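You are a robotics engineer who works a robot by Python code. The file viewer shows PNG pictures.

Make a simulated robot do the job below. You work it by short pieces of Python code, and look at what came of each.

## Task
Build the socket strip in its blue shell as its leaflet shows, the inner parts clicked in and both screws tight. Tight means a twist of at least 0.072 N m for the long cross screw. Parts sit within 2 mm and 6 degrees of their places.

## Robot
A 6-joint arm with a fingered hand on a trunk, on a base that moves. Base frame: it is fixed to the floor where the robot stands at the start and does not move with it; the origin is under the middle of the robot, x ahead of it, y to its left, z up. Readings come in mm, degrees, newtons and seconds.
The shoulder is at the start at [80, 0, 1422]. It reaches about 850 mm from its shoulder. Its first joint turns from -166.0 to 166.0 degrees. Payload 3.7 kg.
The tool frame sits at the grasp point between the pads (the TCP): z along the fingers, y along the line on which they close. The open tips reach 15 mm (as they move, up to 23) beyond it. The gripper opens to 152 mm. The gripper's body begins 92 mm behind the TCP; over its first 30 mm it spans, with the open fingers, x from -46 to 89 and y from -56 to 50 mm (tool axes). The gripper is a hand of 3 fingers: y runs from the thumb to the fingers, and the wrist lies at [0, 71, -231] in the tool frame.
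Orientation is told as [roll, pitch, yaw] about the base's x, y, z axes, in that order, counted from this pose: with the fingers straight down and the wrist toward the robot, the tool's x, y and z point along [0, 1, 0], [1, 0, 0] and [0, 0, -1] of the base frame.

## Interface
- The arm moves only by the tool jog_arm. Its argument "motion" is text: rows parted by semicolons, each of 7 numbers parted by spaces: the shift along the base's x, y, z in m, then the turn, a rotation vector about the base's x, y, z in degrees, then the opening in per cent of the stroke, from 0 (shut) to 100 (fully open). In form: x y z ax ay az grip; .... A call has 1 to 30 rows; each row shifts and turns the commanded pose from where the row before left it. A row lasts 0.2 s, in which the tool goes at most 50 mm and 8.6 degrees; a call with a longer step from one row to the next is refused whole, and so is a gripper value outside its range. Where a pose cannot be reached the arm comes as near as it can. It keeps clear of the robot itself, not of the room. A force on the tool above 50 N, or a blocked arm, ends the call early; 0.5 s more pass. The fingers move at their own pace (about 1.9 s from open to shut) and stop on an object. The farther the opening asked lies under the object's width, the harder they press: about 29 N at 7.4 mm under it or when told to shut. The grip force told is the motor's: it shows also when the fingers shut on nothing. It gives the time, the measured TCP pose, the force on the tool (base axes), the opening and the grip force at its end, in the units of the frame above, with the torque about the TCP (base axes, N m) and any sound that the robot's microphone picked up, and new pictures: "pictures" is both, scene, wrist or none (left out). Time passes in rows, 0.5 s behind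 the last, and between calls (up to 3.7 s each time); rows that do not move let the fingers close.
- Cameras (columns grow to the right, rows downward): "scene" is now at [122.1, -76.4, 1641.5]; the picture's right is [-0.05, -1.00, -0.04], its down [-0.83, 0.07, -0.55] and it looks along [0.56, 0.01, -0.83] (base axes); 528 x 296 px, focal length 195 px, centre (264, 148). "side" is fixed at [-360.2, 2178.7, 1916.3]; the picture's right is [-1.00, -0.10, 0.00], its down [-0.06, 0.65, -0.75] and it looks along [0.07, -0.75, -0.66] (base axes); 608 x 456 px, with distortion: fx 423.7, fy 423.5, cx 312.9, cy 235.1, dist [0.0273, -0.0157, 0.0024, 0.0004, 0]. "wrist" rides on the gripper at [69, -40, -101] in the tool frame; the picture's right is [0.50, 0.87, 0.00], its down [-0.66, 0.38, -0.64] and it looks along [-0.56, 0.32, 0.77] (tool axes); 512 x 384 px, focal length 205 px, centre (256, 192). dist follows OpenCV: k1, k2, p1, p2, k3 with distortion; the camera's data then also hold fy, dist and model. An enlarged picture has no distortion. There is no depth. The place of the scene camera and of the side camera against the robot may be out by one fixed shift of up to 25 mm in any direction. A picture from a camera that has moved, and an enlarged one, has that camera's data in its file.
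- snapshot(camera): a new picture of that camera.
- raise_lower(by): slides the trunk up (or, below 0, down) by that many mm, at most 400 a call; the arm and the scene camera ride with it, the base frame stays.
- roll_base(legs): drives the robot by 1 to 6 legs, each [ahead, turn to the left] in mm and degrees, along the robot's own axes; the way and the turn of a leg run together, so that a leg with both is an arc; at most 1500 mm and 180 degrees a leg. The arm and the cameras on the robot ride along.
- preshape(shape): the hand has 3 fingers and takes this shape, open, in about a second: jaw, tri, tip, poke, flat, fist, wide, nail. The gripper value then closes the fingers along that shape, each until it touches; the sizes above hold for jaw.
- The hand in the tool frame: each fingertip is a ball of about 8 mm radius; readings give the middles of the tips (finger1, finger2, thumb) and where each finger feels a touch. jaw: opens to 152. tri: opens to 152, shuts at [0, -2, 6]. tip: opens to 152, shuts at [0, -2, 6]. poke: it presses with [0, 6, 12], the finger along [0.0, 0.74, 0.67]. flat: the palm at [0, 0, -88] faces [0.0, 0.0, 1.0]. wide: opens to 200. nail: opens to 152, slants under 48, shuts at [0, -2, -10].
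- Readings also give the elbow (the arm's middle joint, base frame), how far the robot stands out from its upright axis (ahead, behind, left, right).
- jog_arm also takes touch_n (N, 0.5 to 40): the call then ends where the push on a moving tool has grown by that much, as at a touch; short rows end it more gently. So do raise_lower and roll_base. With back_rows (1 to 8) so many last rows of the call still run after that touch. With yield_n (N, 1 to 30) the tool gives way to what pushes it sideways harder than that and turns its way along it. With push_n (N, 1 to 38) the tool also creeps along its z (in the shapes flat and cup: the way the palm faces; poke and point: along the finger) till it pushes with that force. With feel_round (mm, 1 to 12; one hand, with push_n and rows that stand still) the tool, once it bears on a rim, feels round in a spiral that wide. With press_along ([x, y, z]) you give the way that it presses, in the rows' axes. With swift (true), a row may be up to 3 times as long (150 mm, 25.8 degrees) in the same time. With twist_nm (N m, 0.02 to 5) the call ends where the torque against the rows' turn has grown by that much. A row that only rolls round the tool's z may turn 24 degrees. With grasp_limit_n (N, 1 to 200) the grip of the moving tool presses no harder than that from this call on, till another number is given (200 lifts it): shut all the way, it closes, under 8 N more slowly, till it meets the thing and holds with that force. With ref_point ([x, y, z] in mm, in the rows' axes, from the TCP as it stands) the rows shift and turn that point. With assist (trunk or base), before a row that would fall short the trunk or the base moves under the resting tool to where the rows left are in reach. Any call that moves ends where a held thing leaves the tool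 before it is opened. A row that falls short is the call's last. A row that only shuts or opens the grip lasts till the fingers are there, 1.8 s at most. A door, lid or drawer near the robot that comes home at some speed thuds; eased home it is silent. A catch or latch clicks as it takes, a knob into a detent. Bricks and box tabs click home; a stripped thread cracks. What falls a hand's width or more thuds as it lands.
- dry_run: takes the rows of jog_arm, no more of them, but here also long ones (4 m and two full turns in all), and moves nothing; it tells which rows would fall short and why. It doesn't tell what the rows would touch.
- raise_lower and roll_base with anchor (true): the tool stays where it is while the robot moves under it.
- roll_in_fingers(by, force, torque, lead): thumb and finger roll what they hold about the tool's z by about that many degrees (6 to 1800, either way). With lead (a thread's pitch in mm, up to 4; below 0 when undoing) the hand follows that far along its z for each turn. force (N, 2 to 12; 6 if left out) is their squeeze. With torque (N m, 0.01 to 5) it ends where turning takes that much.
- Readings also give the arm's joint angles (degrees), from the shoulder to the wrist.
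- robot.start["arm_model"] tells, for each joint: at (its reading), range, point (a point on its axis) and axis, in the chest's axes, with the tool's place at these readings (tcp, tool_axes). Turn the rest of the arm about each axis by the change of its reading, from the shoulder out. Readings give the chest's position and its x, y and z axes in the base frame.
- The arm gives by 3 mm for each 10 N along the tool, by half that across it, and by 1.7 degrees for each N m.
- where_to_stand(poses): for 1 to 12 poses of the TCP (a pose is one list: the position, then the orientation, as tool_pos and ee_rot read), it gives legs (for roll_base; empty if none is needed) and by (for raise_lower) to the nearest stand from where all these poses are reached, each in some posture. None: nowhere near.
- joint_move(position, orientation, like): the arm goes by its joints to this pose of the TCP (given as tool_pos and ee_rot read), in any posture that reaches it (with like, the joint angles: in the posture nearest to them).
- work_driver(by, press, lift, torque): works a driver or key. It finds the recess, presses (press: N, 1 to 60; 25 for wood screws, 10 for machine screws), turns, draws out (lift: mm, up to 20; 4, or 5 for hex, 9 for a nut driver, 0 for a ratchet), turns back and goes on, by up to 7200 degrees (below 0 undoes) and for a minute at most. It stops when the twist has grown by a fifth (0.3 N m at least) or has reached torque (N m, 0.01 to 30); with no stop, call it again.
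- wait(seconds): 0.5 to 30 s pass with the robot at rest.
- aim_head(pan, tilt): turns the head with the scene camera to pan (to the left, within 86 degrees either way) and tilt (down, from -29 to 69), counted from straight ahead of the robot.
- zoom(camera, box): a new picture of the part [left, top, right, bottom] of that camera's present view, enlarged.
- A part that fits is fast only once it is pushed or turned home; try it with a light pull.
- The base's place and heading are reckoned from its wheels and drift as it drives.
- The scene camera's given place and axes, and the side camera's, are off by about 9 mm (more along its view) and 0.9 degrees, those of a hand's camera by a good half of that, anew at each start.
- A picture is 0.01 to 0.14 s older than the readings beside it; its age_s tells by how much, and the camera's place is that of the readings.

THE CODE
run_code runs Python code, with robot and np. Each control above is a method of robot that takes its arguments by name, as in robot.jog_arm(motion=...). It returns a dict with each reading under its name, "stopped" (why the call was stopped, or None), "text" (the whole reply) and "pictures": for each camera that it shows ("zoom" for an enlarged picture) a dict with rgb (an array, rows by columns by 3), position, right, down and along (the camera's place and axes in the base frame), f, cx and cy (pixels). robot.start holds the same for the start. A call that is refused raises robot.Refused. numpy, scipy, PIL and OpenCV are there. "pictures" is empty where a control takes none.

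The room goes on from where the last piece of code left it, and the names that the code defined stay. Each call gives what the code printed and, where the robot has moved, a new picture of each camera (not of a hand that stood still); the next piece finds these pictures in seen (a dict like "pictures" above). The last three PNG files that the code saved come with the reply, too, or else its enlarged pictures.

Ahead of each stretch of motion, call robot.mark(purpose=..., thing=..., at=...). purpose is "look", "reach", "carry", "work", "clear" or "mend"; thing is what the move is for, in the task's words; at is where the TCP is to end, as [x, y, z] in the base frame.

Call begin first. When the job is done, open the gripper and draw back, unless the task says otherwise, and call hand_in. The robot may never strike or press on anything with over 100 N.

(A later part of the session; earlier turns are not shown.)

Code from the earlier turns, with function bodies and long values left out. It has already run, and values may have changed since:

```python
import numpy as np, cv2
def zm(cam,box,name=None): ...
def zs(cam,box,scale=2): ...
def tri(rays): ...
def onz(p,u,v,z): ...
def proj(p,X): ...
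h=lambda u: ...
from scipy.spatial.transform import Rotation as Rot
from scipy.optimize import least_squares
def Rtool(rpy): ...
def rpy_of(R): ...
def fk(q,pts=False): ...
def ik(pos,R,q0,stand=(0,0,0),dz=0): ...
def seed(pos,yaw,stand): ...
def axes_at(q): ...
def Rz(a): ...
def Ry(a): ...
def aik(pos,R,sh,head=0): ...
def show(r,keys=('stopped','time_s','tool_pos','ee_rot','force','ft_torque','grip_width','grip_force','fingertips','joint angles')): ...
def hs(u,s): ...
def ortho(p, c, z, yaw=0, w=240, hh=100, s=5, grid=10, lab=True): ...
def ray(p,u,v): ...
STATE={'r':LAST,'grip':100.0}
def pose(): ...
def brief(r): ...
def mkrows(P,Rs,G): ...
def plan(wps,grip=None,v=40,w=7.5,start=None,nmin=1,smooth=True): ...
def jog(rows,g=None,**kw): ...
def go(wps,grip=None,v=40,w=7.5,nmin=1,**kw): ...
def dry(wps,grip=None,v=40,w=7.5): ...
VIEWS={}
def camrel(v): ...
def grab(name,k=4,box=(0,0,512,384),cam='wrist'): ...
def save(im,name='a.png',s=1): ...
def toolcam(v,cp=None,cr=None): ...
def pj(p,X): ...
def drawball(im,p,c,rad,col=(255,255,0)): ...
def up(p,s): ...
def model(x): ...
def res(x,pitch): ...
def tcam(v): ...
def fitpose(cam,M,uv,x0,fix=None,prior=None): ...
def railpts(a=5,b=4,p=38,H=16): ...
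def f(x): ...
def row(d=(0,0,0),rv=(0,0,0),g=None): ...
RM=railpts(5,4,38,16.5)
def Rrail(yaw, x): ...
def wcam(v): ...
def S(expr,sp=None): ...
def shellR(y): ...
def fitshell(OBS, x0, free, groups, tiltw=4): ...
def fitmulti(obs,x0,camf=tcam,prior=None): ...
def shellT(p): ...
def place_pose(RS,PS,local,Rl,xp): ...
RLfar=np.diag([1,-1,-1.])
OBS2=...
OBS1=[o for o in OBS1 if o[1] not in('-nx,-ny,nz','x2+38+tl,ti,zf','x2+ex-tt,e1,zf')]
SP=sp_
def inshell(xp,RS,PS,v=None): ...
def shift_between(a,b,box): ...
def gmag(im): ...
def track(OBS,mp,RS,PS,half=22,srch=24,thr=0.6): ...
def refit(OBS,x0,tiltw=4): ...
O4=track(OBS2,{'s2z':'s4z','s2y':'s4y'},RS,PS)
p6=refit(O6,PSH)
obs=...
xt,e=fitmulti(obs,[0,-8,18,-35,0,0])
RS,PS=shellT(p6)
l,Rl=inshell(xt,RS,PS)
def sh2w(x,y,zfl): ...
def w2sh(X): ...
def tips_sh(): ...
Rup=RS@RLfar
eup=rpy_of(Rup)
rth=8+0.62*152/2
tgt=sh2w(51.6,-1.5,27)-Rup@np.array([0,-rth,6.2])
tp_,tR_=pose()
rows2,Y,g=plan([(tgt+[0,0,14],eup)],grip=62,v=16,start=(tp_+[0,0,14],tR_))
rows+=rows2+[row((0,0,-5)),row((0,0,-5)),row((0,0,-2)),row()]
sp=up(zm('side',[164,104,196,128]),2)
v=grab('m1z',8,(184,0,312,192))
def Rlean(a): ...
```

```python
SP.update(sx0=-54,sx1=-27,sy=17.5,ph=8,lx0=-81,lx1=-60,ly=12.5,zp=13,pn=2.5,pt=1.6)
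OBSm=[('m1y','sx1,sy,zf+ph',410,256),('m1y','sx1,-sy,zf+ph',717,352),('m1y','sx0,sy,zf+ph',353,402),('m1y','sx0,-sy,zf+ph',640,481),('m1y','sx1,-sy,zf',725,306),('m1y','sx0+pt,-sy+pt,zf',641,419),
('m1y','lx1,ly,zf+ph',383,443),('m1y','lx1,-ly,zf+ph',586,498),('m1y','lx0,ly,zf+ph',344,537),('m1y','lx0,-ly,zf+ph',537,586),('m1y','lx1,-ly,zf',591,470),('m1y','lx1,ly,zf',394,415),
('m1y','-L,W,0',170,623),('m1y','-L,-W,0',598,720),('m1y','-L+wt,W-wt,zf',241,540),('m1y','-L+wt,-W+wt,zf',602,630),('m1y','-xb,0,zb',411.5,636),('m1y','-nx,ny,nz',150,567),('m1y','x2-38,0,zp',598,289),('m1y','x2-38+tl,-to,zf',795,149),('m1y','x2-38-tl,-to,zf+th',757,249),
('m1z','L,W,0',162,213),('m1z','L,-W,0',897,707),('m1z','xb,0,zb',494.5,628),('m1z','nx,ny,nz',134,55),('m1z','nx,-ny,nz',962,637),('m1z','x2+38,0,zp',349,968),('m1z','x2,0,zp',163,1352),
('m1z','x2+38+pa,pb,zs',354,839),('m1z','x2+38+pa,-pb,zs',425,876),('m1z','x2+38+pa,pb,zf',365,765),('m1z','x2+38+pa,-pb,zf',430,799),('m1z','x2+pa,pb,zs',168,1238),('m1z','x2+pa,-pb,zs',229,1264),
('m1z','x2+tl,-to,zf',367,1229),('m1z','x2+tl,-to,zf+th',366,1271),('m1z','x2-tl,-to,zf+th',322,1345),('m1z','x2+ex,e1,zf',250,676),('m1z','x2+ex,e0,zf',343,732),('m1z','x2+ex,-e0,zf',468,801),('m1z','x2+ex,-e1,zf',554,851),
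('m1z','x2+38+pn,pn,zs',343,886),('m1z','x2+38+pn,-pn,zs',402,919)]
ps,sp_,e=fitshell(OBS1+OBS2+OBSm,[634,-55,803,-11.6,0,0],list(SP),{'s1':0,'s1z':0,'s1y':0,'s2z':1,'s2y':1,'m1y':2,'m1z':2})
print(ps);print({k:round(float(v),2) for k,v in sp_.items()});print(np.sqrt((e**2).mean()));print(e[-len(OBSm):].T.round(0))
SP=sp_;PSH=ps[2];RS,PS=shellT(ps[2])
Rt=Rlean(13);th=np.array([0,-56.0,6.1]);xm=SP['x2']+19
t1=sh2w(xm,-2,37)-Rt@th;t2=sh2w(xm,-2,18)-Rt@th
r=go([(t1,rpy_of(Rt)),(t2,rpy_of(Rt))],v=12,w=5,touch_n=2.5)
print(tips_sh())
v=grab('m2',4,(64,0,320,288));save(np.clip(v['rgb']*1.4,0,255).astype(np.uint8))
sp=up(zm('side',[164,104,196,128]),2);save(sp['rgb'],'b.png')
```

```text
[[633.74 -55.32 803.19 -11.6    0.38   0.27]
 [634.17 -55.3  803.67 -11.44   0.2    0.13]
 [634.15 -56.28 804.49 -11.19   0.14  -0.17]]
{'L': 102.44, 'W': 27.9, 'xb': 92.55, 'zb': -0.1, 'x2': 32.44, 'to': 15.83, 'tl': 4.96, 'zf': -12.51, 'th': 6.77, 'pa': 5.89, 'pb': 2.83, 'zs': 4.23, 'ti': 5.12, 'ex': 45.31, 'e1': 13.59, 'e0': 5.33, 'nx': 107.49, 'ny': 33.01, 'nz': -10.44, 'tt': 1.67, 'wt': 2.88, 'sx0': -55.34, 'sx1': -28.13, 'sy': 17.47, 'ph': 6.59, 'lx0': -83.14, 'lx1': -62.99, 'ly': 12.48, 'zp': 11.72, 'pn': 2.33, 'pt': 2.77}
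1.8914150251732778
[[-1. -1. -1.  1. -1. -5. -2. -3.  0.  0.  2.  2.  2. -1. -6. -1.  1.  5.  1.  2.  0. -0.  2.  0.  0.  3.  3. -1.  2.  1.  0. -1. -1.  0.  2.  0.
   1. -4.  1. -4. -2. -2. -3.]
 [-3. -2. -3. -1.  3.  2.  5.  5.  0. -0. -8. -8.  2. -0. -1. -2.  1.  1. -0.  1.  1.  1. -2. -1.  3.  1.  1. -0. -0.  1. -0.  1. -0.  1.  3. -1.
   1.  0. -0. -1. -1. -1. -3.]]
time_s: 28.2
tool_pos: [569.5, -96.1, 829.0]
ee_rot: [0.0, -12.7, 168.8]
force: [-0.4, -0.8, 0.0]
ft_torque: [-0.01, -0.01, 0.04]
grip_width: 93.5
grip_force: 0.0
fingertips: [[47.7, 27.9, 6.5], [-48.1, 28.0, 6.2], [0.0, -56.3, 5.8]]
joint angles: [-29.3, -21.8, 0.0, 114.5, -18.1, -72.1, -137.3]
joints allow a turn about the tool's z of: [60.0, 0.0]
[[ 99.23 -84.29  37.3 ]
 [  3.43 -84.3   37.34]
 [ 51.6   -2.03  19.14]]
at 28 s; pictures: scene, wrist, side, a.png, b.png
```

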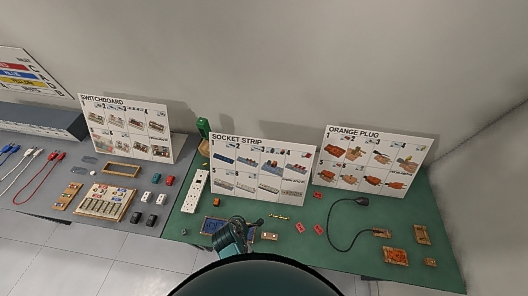

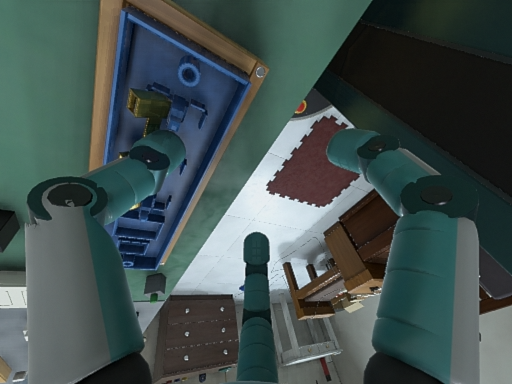

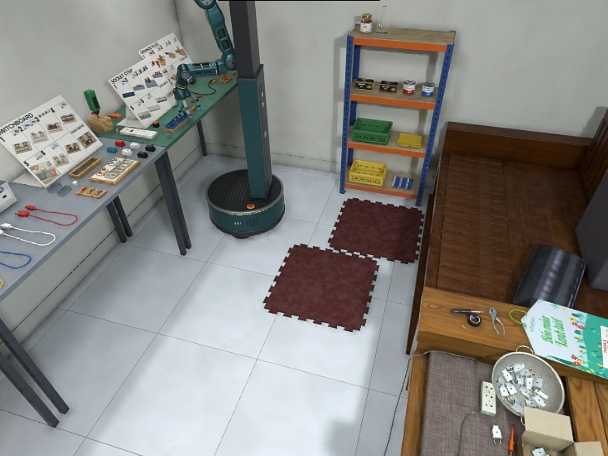

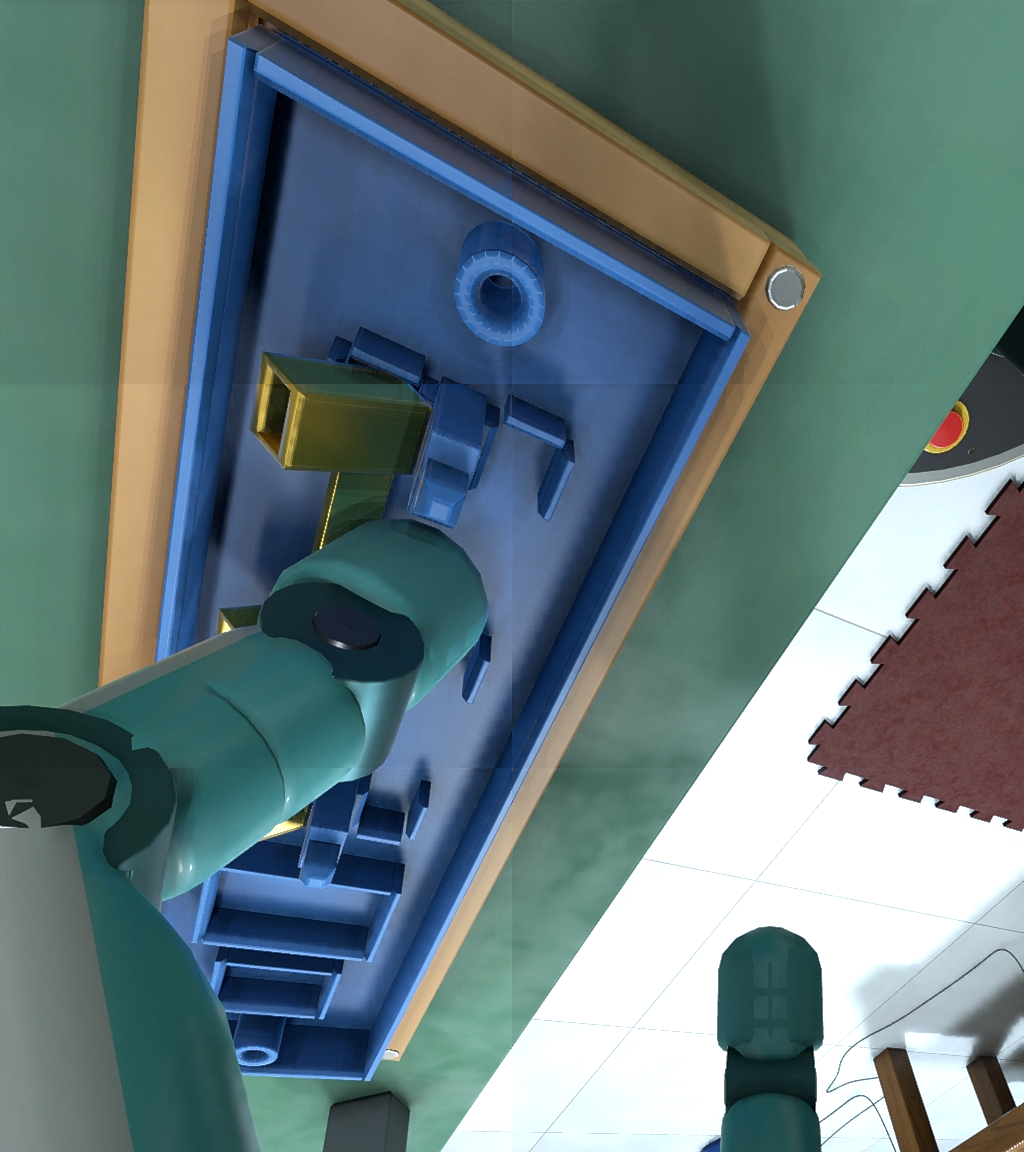

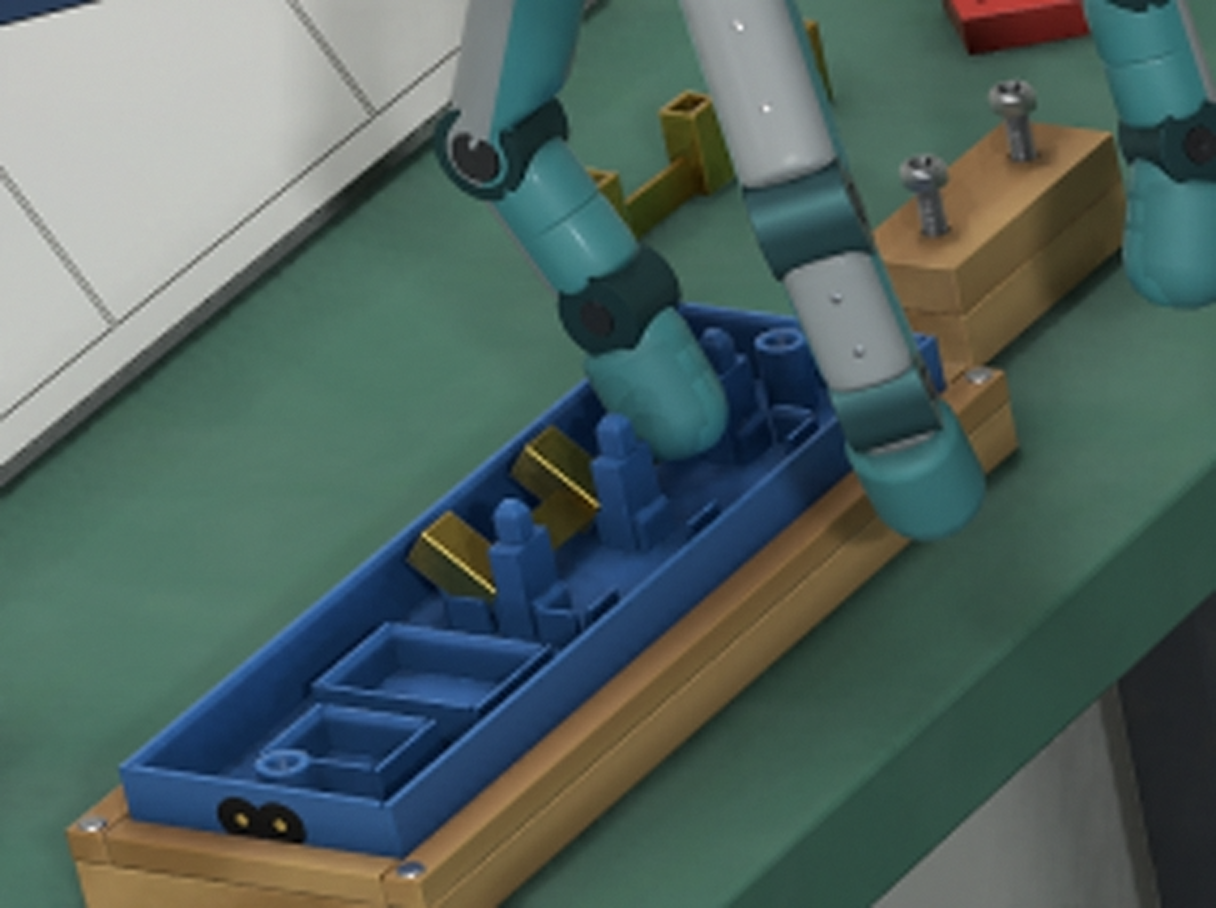

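```python
def srow(x,y,z,g=None): return row(RS@np.array([x,y,z],float),g=g)
r=jog([srow(0,0,-3.3),srow(0,0,-3.3),srow(0,0.9,-0.5),srow(0,0.9,-0.5),srow(0,0.7,-0.4),row()],touch_n=2.5)
print(tips_sh())
v=grab('m3',8,(100,60,228,156));save(np.clip(v['rgb']*1.4,0,255).astype(np.uint8))
sp=up(zm('side',[164,104,196,128]),2);save(sp['rgb'],'b.png')
```

```text
time_s: 29.6
tool_pos: [572.0, -96.8, 820.5]
ee_rot: [0.0, -12.7, 168.7]
force: [0.6, 0.4, 0.4]
ft_torque: [-0.01, 0.0, 0.02]
grip_width: 93.5
grip_force: 0.1
fingertips: [[47.7, 27.9, 6.5], [-48.1, 28.0, 6.2], [0.1, -54.1, 6.2]]
touch: [-, -, [-0.3, -62.7, 9.1]]
joint angles: [-28.8, -21.3, 0.0, 112.4, -18.1, -70.4, -137.2]
joints allow a turn about the tool's z of: [70.0, 0.0]
[[ 99.41 -81.8   28.8 ]
 [  3.61 -81.65  28.83]
 [ 52.02  -1.69  10.73]]
at 30 s; pictures: scene, wrist, side, a.png, b.png
```

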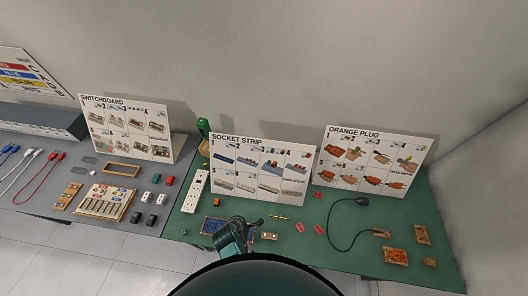

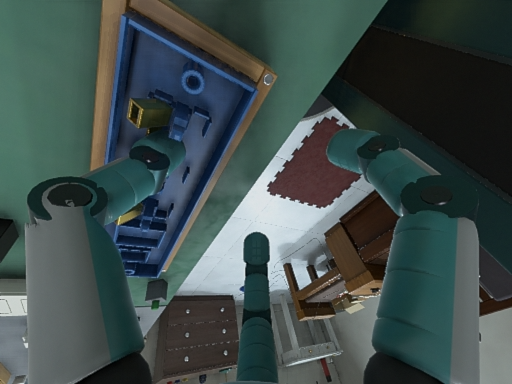

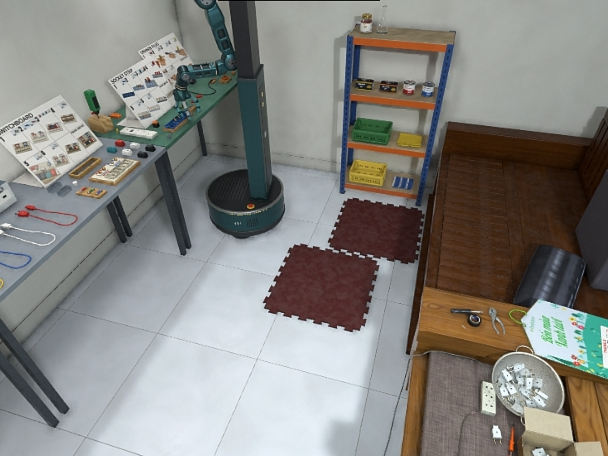

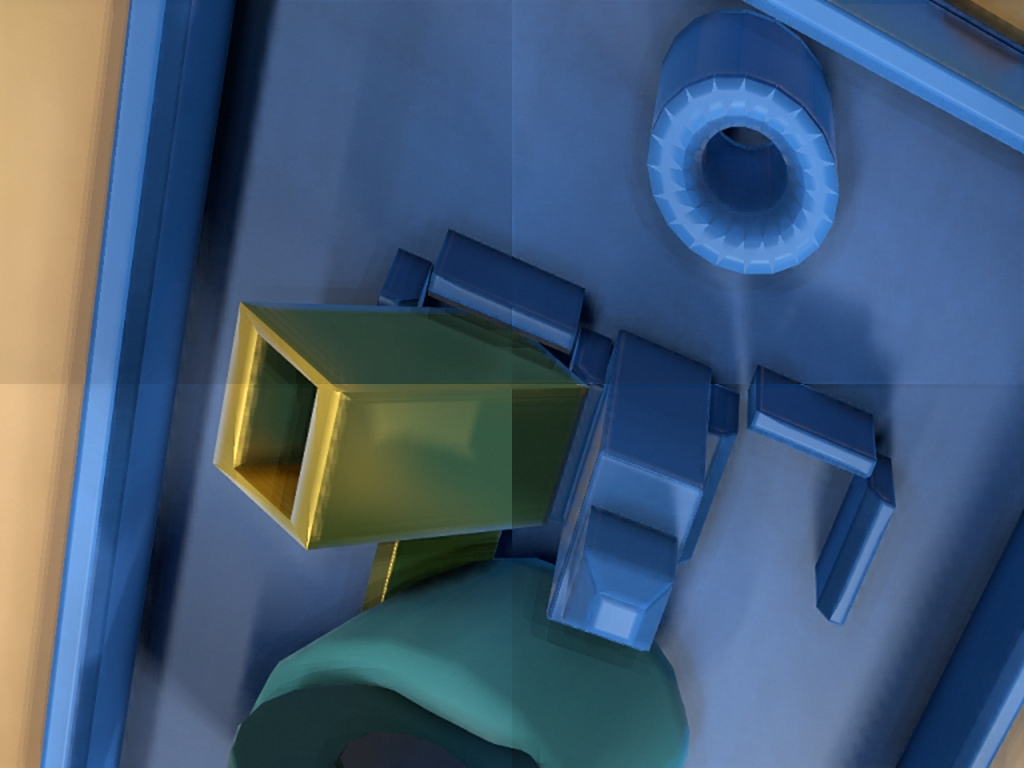

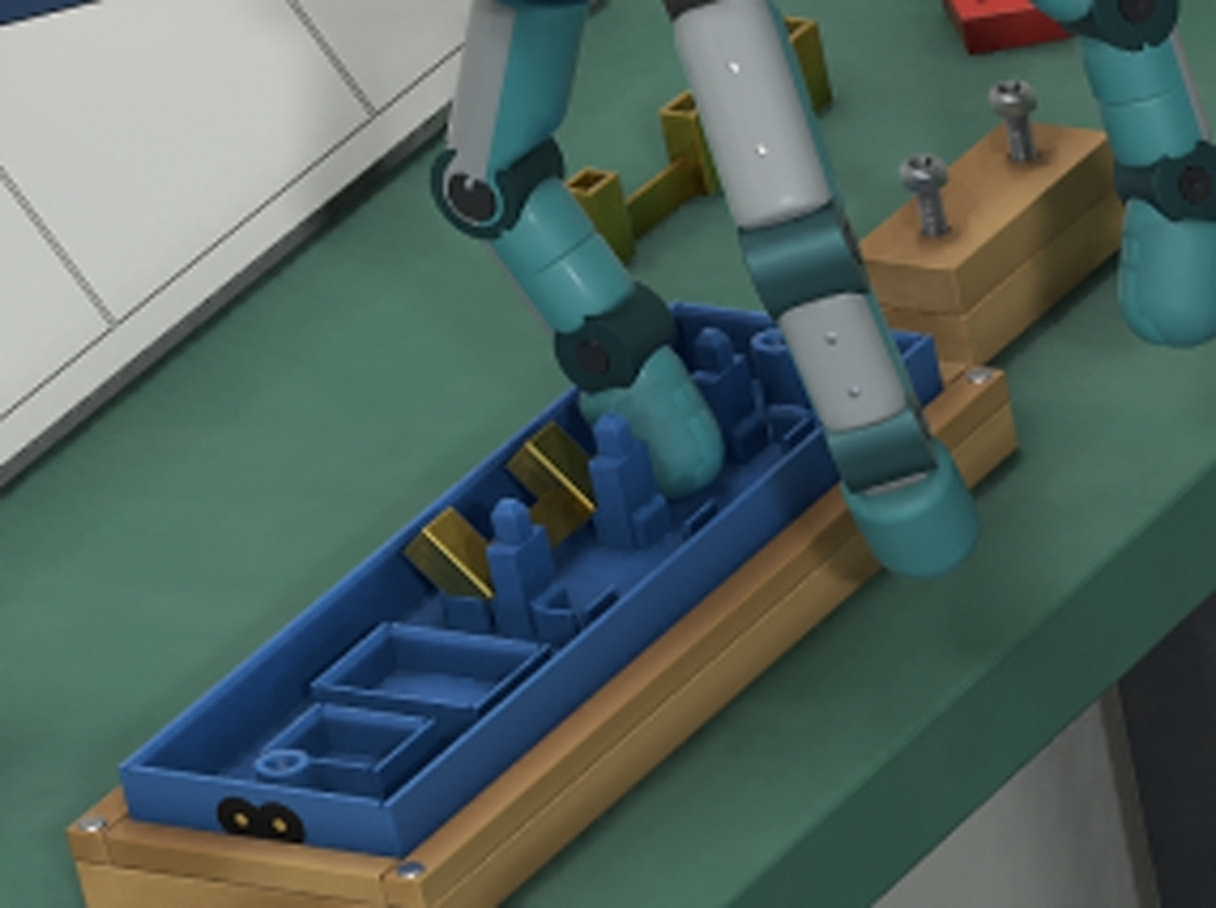

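```python
O=[('m3','xb,0,zb',743,174),('m3','x2+ex,e1,zf',449,229),('m3','x2+ex,e0,zf',585,290),('m3','x2+ex,-e0,zf',760,365),('m3','x2+ex,-e1,zf',874,413),('m3','x2+38+pa,pb,zf',622,330),('m3','x2+38+pa,-pb,zf',711,369),
('m3','x2+38+pa,pb,zs',601,451),('m3','x2+38+pa,-pb,zs',703,490),('m3','x2+38,0,zp',616,617),('m3','x2+38+tl,to,zf',400,248),('m3','x2+38+tl,-to,zf',891,459),('m3','x2+38-tl,-to,zf+th',840,624)]
Om3=O
def railfit(nm,pk,pS,x0=(32.4,17,17,-43)):
    R_,P_=shellT(pS);c=wcam(VIEWS[nm])
    def f(x):
        Rl=Rot.from_euler('x',x[3],degrees=True).as_matrix()@RLfar
        return np.r_[np.concatenate([pj(c,R_@(Rl@np.array(M,float)+x[:3]+[0,0,SP['zf']])+P_)-[u,v_] for M,u,v_ in pk])]
    s=least_squares(f,x0);x=s.x;Rl=Rot.from_euler('x',x[3],degrees=True).as_matrix()@RLfar
    print('rail top',x,'rms',np.sqrt((s.fun**2).mean()).round(1),'foot outer',(x[:3]+Rl@[0,-4,16.5])[1:],'inner',(x[:3]+Rl@[0,4,16.5])[1:]);return x
pm=refit(O,PSH,10)
x=railfit('m3',[(RM[0],242,302),(RM[1],341,388),(RM[2],309,549),(RM[3],214,463),(RM[13],588,388),([33,4,16.5],546,525)],pm)
```

```text
shell [633.52 -55.72 803.37 -11.16   0.01   0.05] n 13 rms 1.86 med 1.24
rail top [ 32.59  18.56  17.32 -44.56] rms 1.3 foot outer [9.83 2.76] inner [4.13 8.37]
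at 30 s; pictures: none, as the robot has not moved
```

```python
r=jog([srow(0,1.0,-0.3),srow(0,1.0,-0.3),srow(0,1.0,-0.2),row()],touch_n=2.5)
print(tips_sh())
v=grab('m4',8,(100,60,228,156));save(np.clip(v['rgb']*1.4,0,255).astype(np.uint8))
sp=up(zm('side',[164,104,196,128]),2);save(sp['rgb'],'b.png')
```

```text
time_s: 31.0
tool_pos: [574.7, -96.2, 820.0]
ee_rot: [0.0, -12.6, 168.8]
force: [0.2, 0.8, 1.1]
ft_torque: [-0.03, -0.02, 0.02]
grip_width: 92.9
grip_force: 0.0
fingertips: [[47.7, 27.9, 6.5], [-48.1, 28.0, 6.2], [0.1, -54.1, 6.2]]
touch: [-, -, [-0.1, -58.7, 13.0]]
joint angles: [-28.5, -21.1, 0.0, 112.2, -18.1, -70.2, -137.6]
joints allow a turn about the tool's z of: [70.0, 0.0]
stopped in row 4: the force on the tool changed by as much as was asked; the commanded pose now lies on the row's line, as far along as the tool got
[[ 98.35 -79.19  28.24]
 [  2.55 -79.2   28.27]
 [ 50.82   0.87  10.31]]
at 31 s; pictures: scene, wrist, side, a.png, b.png
```

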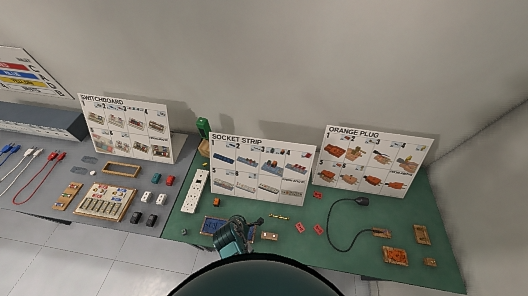

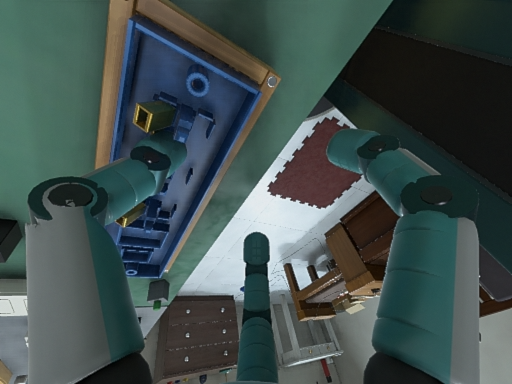

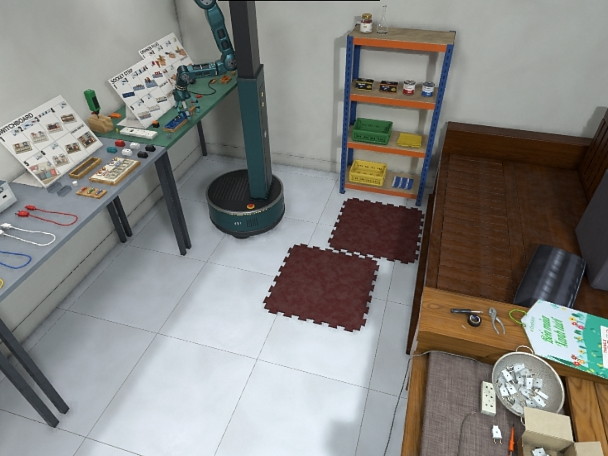

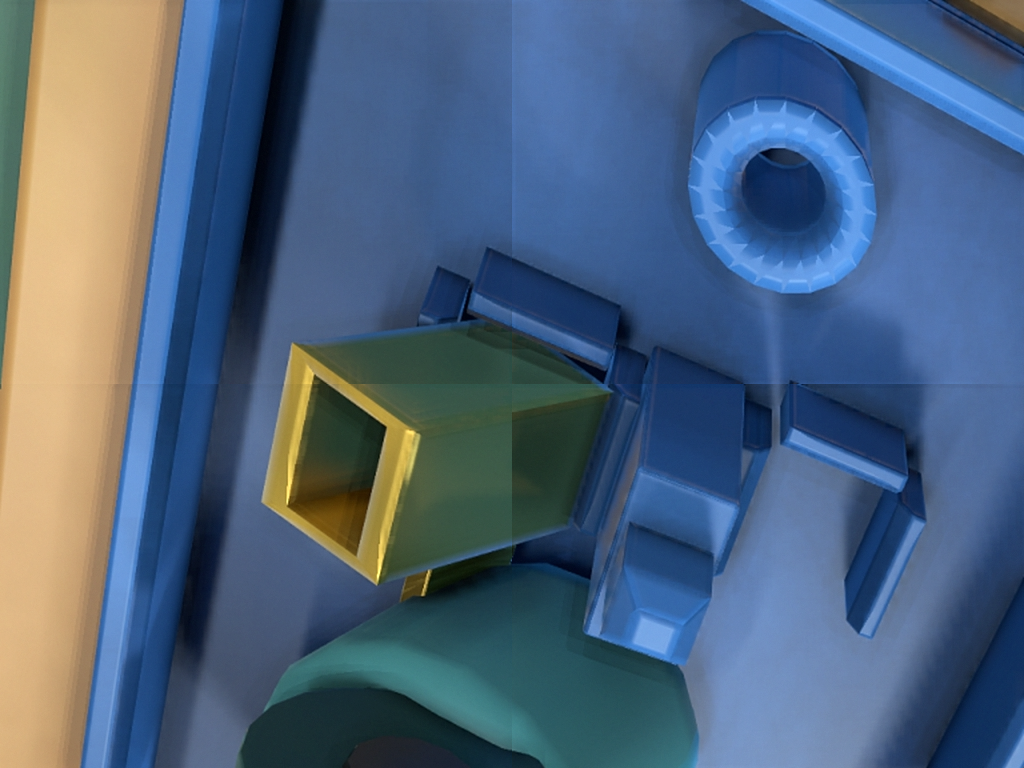

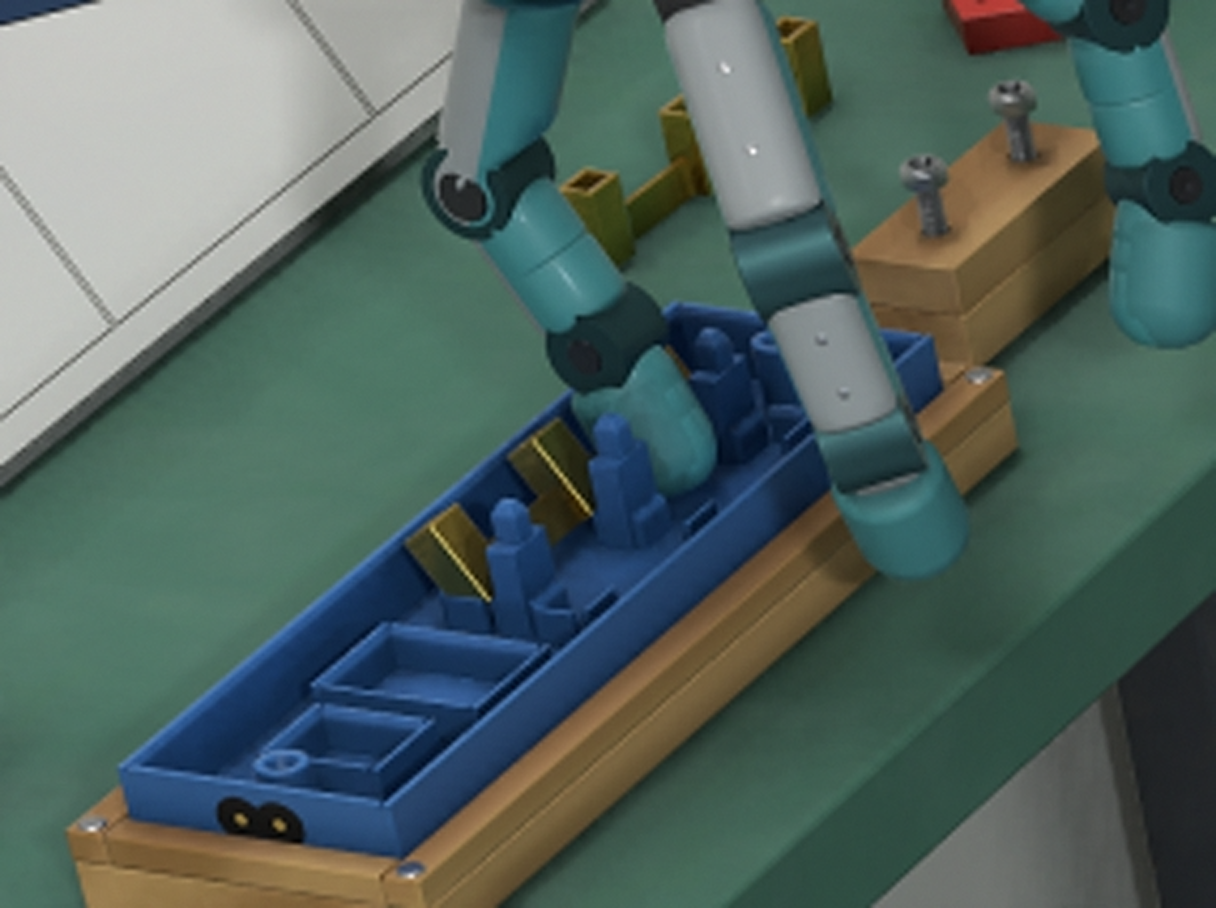

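```python
O=track(Om3,{'m3':'m4'},*shellT(pm),srch=30);pm4=refit(O,pm,10)
x=railfit('m4',[(RM[0],293,344),(RM[1],421,431),(RM[2],378,586),(RM[3],262,500),(RM[13],613,391),([33,4,16.5],571,523)],pm4)
RS,PS=shellT(pm4);print(tips_sh());tp_,tR_=pose();print(w2sh(tp_+tR_@np.array([-0.1,-58.7,13.0])))
```

```text
shell [633.89 -54.63 803.31 -10.93   0.04   0.19] n 13 rms 1.97 med 1.23
rail top [ 32.8   17.28  19.19 -32.98] rms 1.9 foot outer [11.66  3.17] inner [4.95 7.52]
[[ 99.61 -79.15  28.67]
 [  3.81 -78.74  28.99]
 [ 52.38   1.21  11.35]]
[52.19  4.25  3.72]
at 31 s; pictures: none, as the robot has not moved
```

```python
r=jog([srow(0,0.8,0.3),srow(0,0.9,0.1),srow(0,0.8,0),row()],touch_n=3)
v=grab('m5',8,(100,60,228,156));save(np.clip(v['rgb']*1.4,0,255).astype(np.uint8))
O=track(Om3,{'m3':'m5'},*shellT(pm),srch=30);pm5=refit(O,pm,10);RS,PS=shellT(pm5);print(tips_sh())
sp=up(zm('side',[164,104,196,128]),2);save(sp['rgb'],'b.png')
```

```text
time_s: 32.0
tool_pos: [576.5, -97.3, 818.9]
ee_rot: [0.0, -12.8, 168.5]
force: [-3.0, 0.3, 1.2]
ft_torque: [0.01, 0.04, -0.01]
grip_width: 92.7
grip_force: 0.0
fingertips: [[47.7, 27.9, 6.5], [-48.1, 28.0, 6.2], [0.0, -54.3, 5.7]]
touch: [-, -, [0.2, -61.8, 7.5]]
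joint angles: [-27.9, -20.7, 0.0, 111.9, -17.8, -70.3, -138.2]
joints allow a turn about the tool's z of: [70.0, -10.0]
shell [634.3  -55.71 802.05 -11.26   0.07   0.28] n 12 rms 2.29 med 1.26
[[ 99.65 -77.51  28.84]
 [  3.85 -77.13  29.12]
 [ 52.3    3.12  11.8 ]]
at 32 s; pictures: scene, wrist, side, a.png, b.png
```

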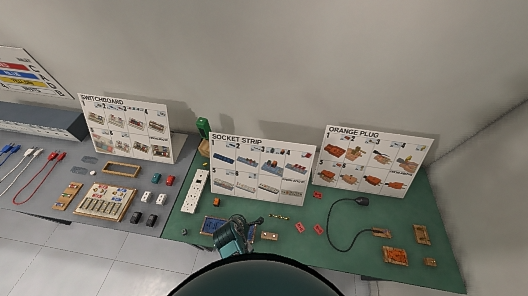

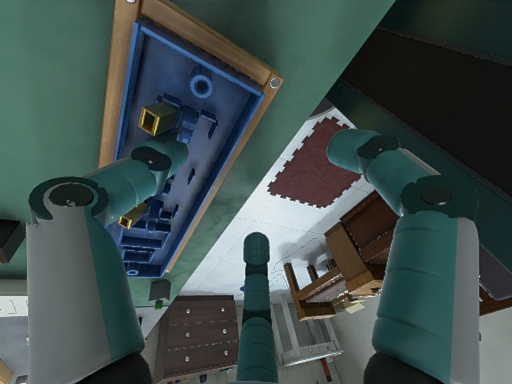

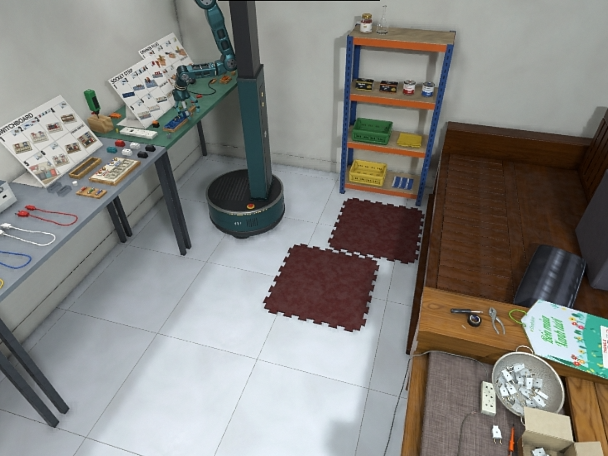

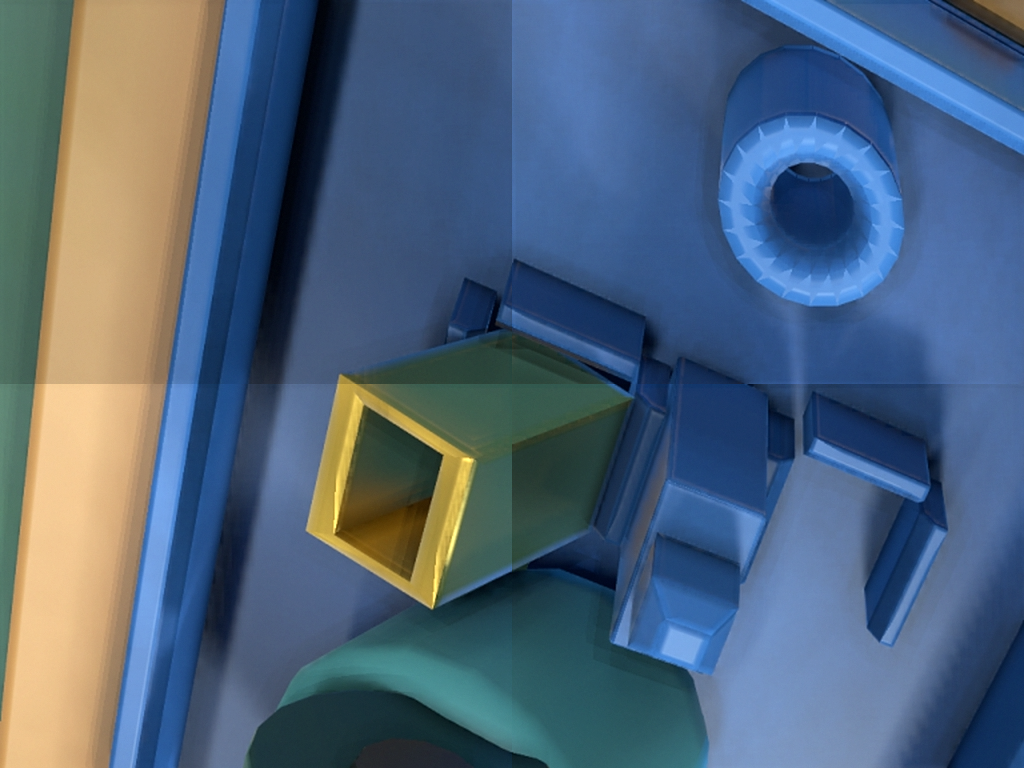

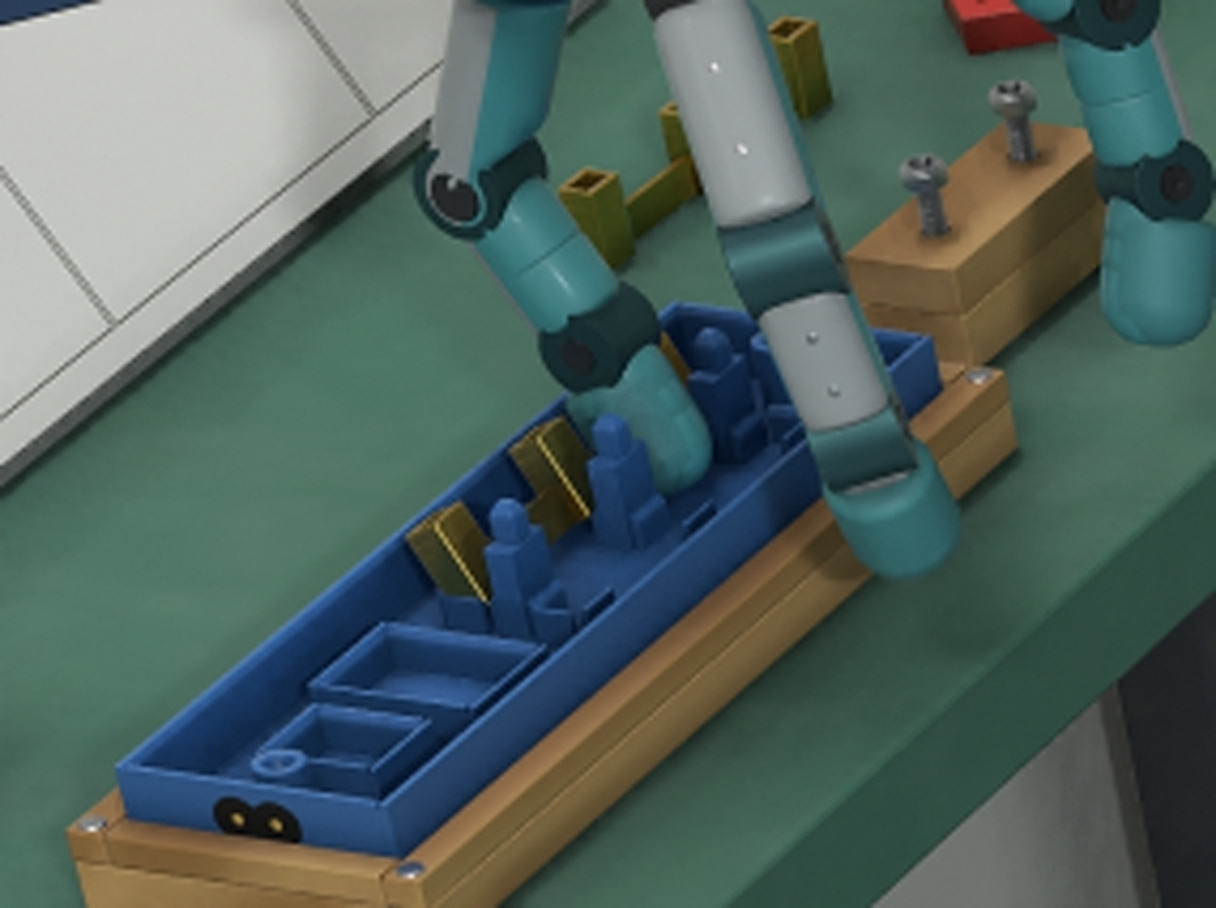

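```python
x=railfit('m5',[(RM[0],341,373),(RM[1],478,457),(RM[2],435,610),(RM[3],306,530),(RM[13],632,398),([33,4,16.5],590,529)],pm5)
r=jog([srow(0,-2,0),srow(0,-2.5,0),srow(0,-2,1),row()],touch_n=3)
v=grab('m6',8,(100,60,228,156));save(np.clip(v['rgb']*1.4,0,255).astype(np.uint8))
O=track(Om3,{'m3':'m6'},*shellT(pm),srch=30);pm6=refit(O,pm,10);RS,PS=shellT(pm6);print(tips_sh())
sp=up(zm('side',[164,104,196,128]),2);save(sp['rgb'],'b.png')
```

```text
rail top [ 32.63  16.21  19.84 -26.3 ] rms 1.3 foot outer [12.48  3.27] inner [5.31 6.82]
time_s: 33.2
tool_pos: [570.3, -96.0, 821.5]
ee_rot: [0.0, -12.6, 168.7]
force: [-0.3, -0.1, -0.4]
ft_torque: [0.02, 0.04, 0.03]
grip_width: 94.8
grip_force: 0.1
fingertips: [[47.7, 27.9, 6.5], [-48.1, 28.0, 6.2], [-0.8, -55.7, 6.2]]
joint angles: [-29.3, -21.6, 0.0, 112.9, -18.3, -70.7, -136.8]
joints allow a turn about the tool's z of: [70.0, 0.0]
shell [633.92 -55.48 802.7  -11.51  -0.11  -0.1 ] n 13 rms 2.16 med 0.79
[[100.23 -82.69  31.06]
 [  4.43 -83.07  31.53]
 [ 51.41  -1.25  13.03]]
at 33 s; pictures: scene, wrist, side, a.png, b.png
```

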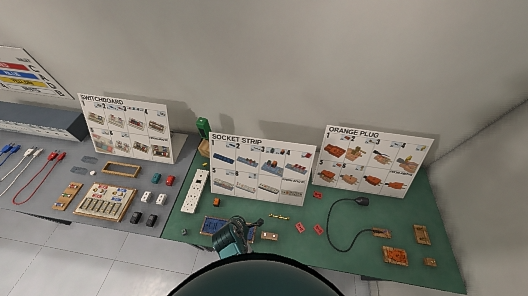

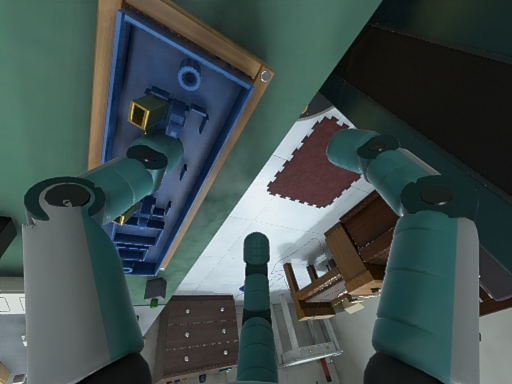

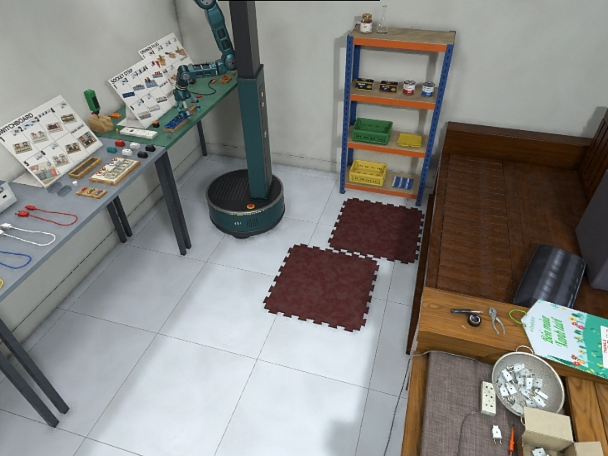

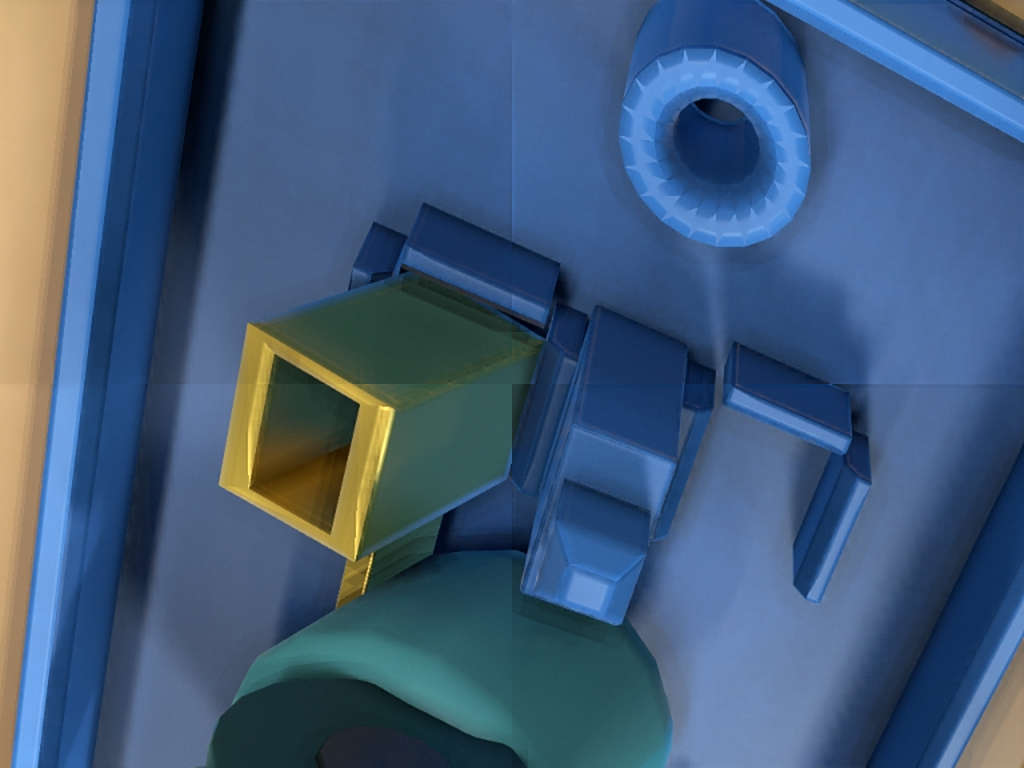

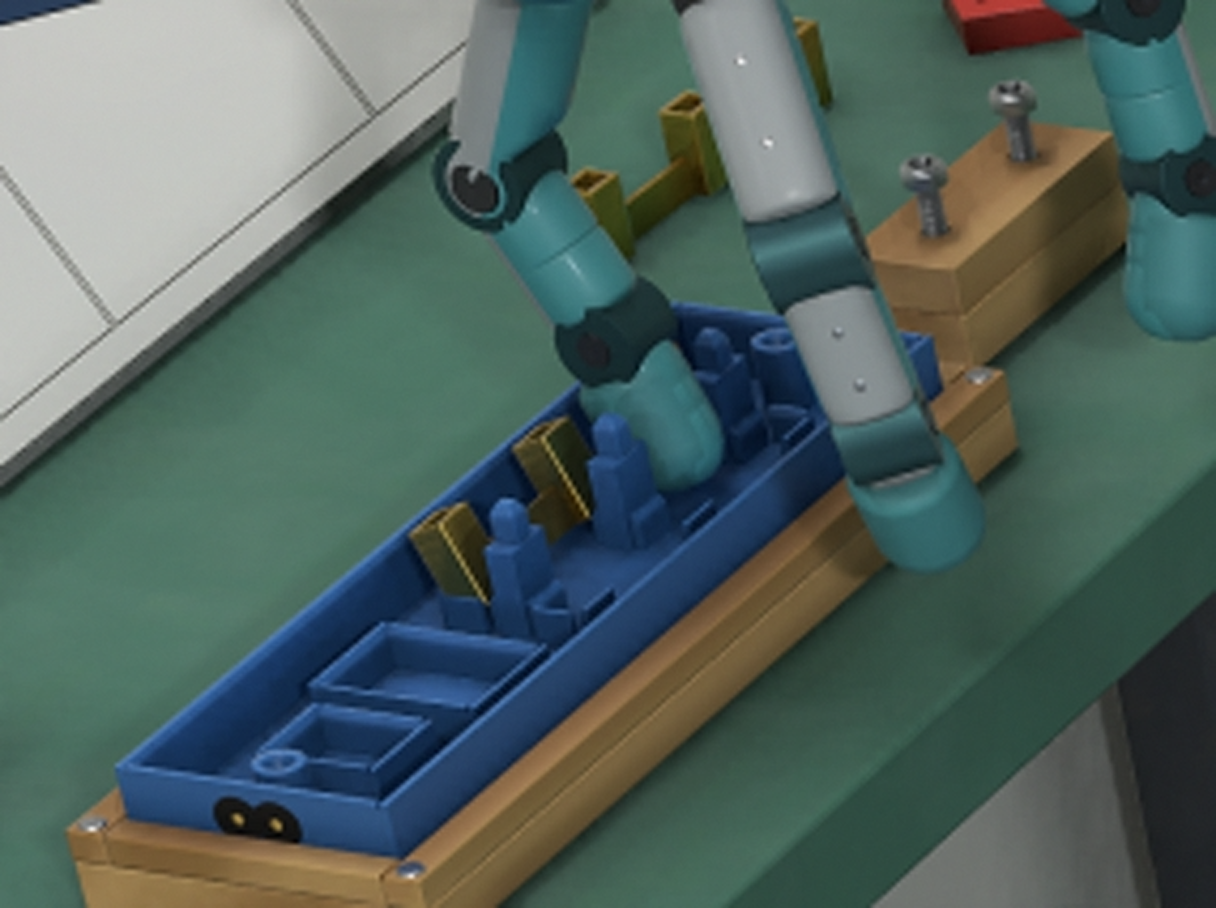

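```python
x=railfit('m6',[(RM[0],248,323),(RM[1],394,407),(RM[2],356,562),(RM[3],219,484),(RM[13],545,338),([33,4,16.5],510,479)],pm6)
PSH=np.array([634.0,-55.5,803.2,-11.3,0,0]);RS,PS=shellT(PSH)
tp_,tR_=pose()
R8=Rlean(8);e8=rpy_of(R8);th=np.array([0,-17.5,6.1])
tA=sh2w(32.5,28,37)-R8@th;tB=sh2w(32.5,28,25)-R8@th
rows=[row((0,0,8)),row((0,0,12)),row((0,0,7))]
rows2,Y,g=plan([(tA,e8)],grip=12,v=11,start=(tp_+[0,0,27],tR_))
rows+=rows2+[row((0,0,-4),g=12)]*2+[row(g=12)]
r=jog(rows);print(tips_sh())
grab('m7z',8,(224,36,352,180));grab('m7y',8,(176,196,304,292))
O7=track(O4,{'s4z':'m7z','s4y':'m7y'},RS,PS,srch=30);p7=refit(O7,PSH);RS,PS=shellT(p7);print(tips_sh())
save(np.clip(VIEWS['m7z']['rgb']*1.5,0,255).astype(np.uint8))
sp=up(zm('side',[164,104,196,128]),2);save(sp['rgb'],'b.png')
```

```text
rail top [ 32.89  15.22  20.71 -22.5 ] rms 1.6 foot outer [12.6   3.94] inner [5.21 7.  ]
time_s: 36.3
tool_pos: [638.9, -90.5, 827.4]
ee_rot: [0.1, -8.0, 168.7]
force: [0.4, -1.5, -1.0]
ft_torque: [0.02, 0.0, 0.0]
grip_width: 17.5
grip_force: 0.1
fingertips: [[11.8, 7.3, 3.7], [-12.2, 6.8, 3.9], [-0.3, -14.0, 5.0]]
joint angles: [-25.4, -13.6, 0.0, 107.9, -19.8, -68.8, -140.7]
joints allow a turn about the tool's z of: [70.0, -20.0]
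[[45.17  3.92 34.08]
 [21.17  4.38 33.77]
 [33.07 24.83 29.81]]
shell [634.64 -56.29 803.38 -11.38   0.17   0.1 ] n 18 rms 1.51 med 0.58
[[44.46  3.15 34.02]
 [20.46  3.58 33.65]
 [32.34 24.06 29.76]]
at 36 s; pictures: scene, wrist, side, a.png, b.png
```

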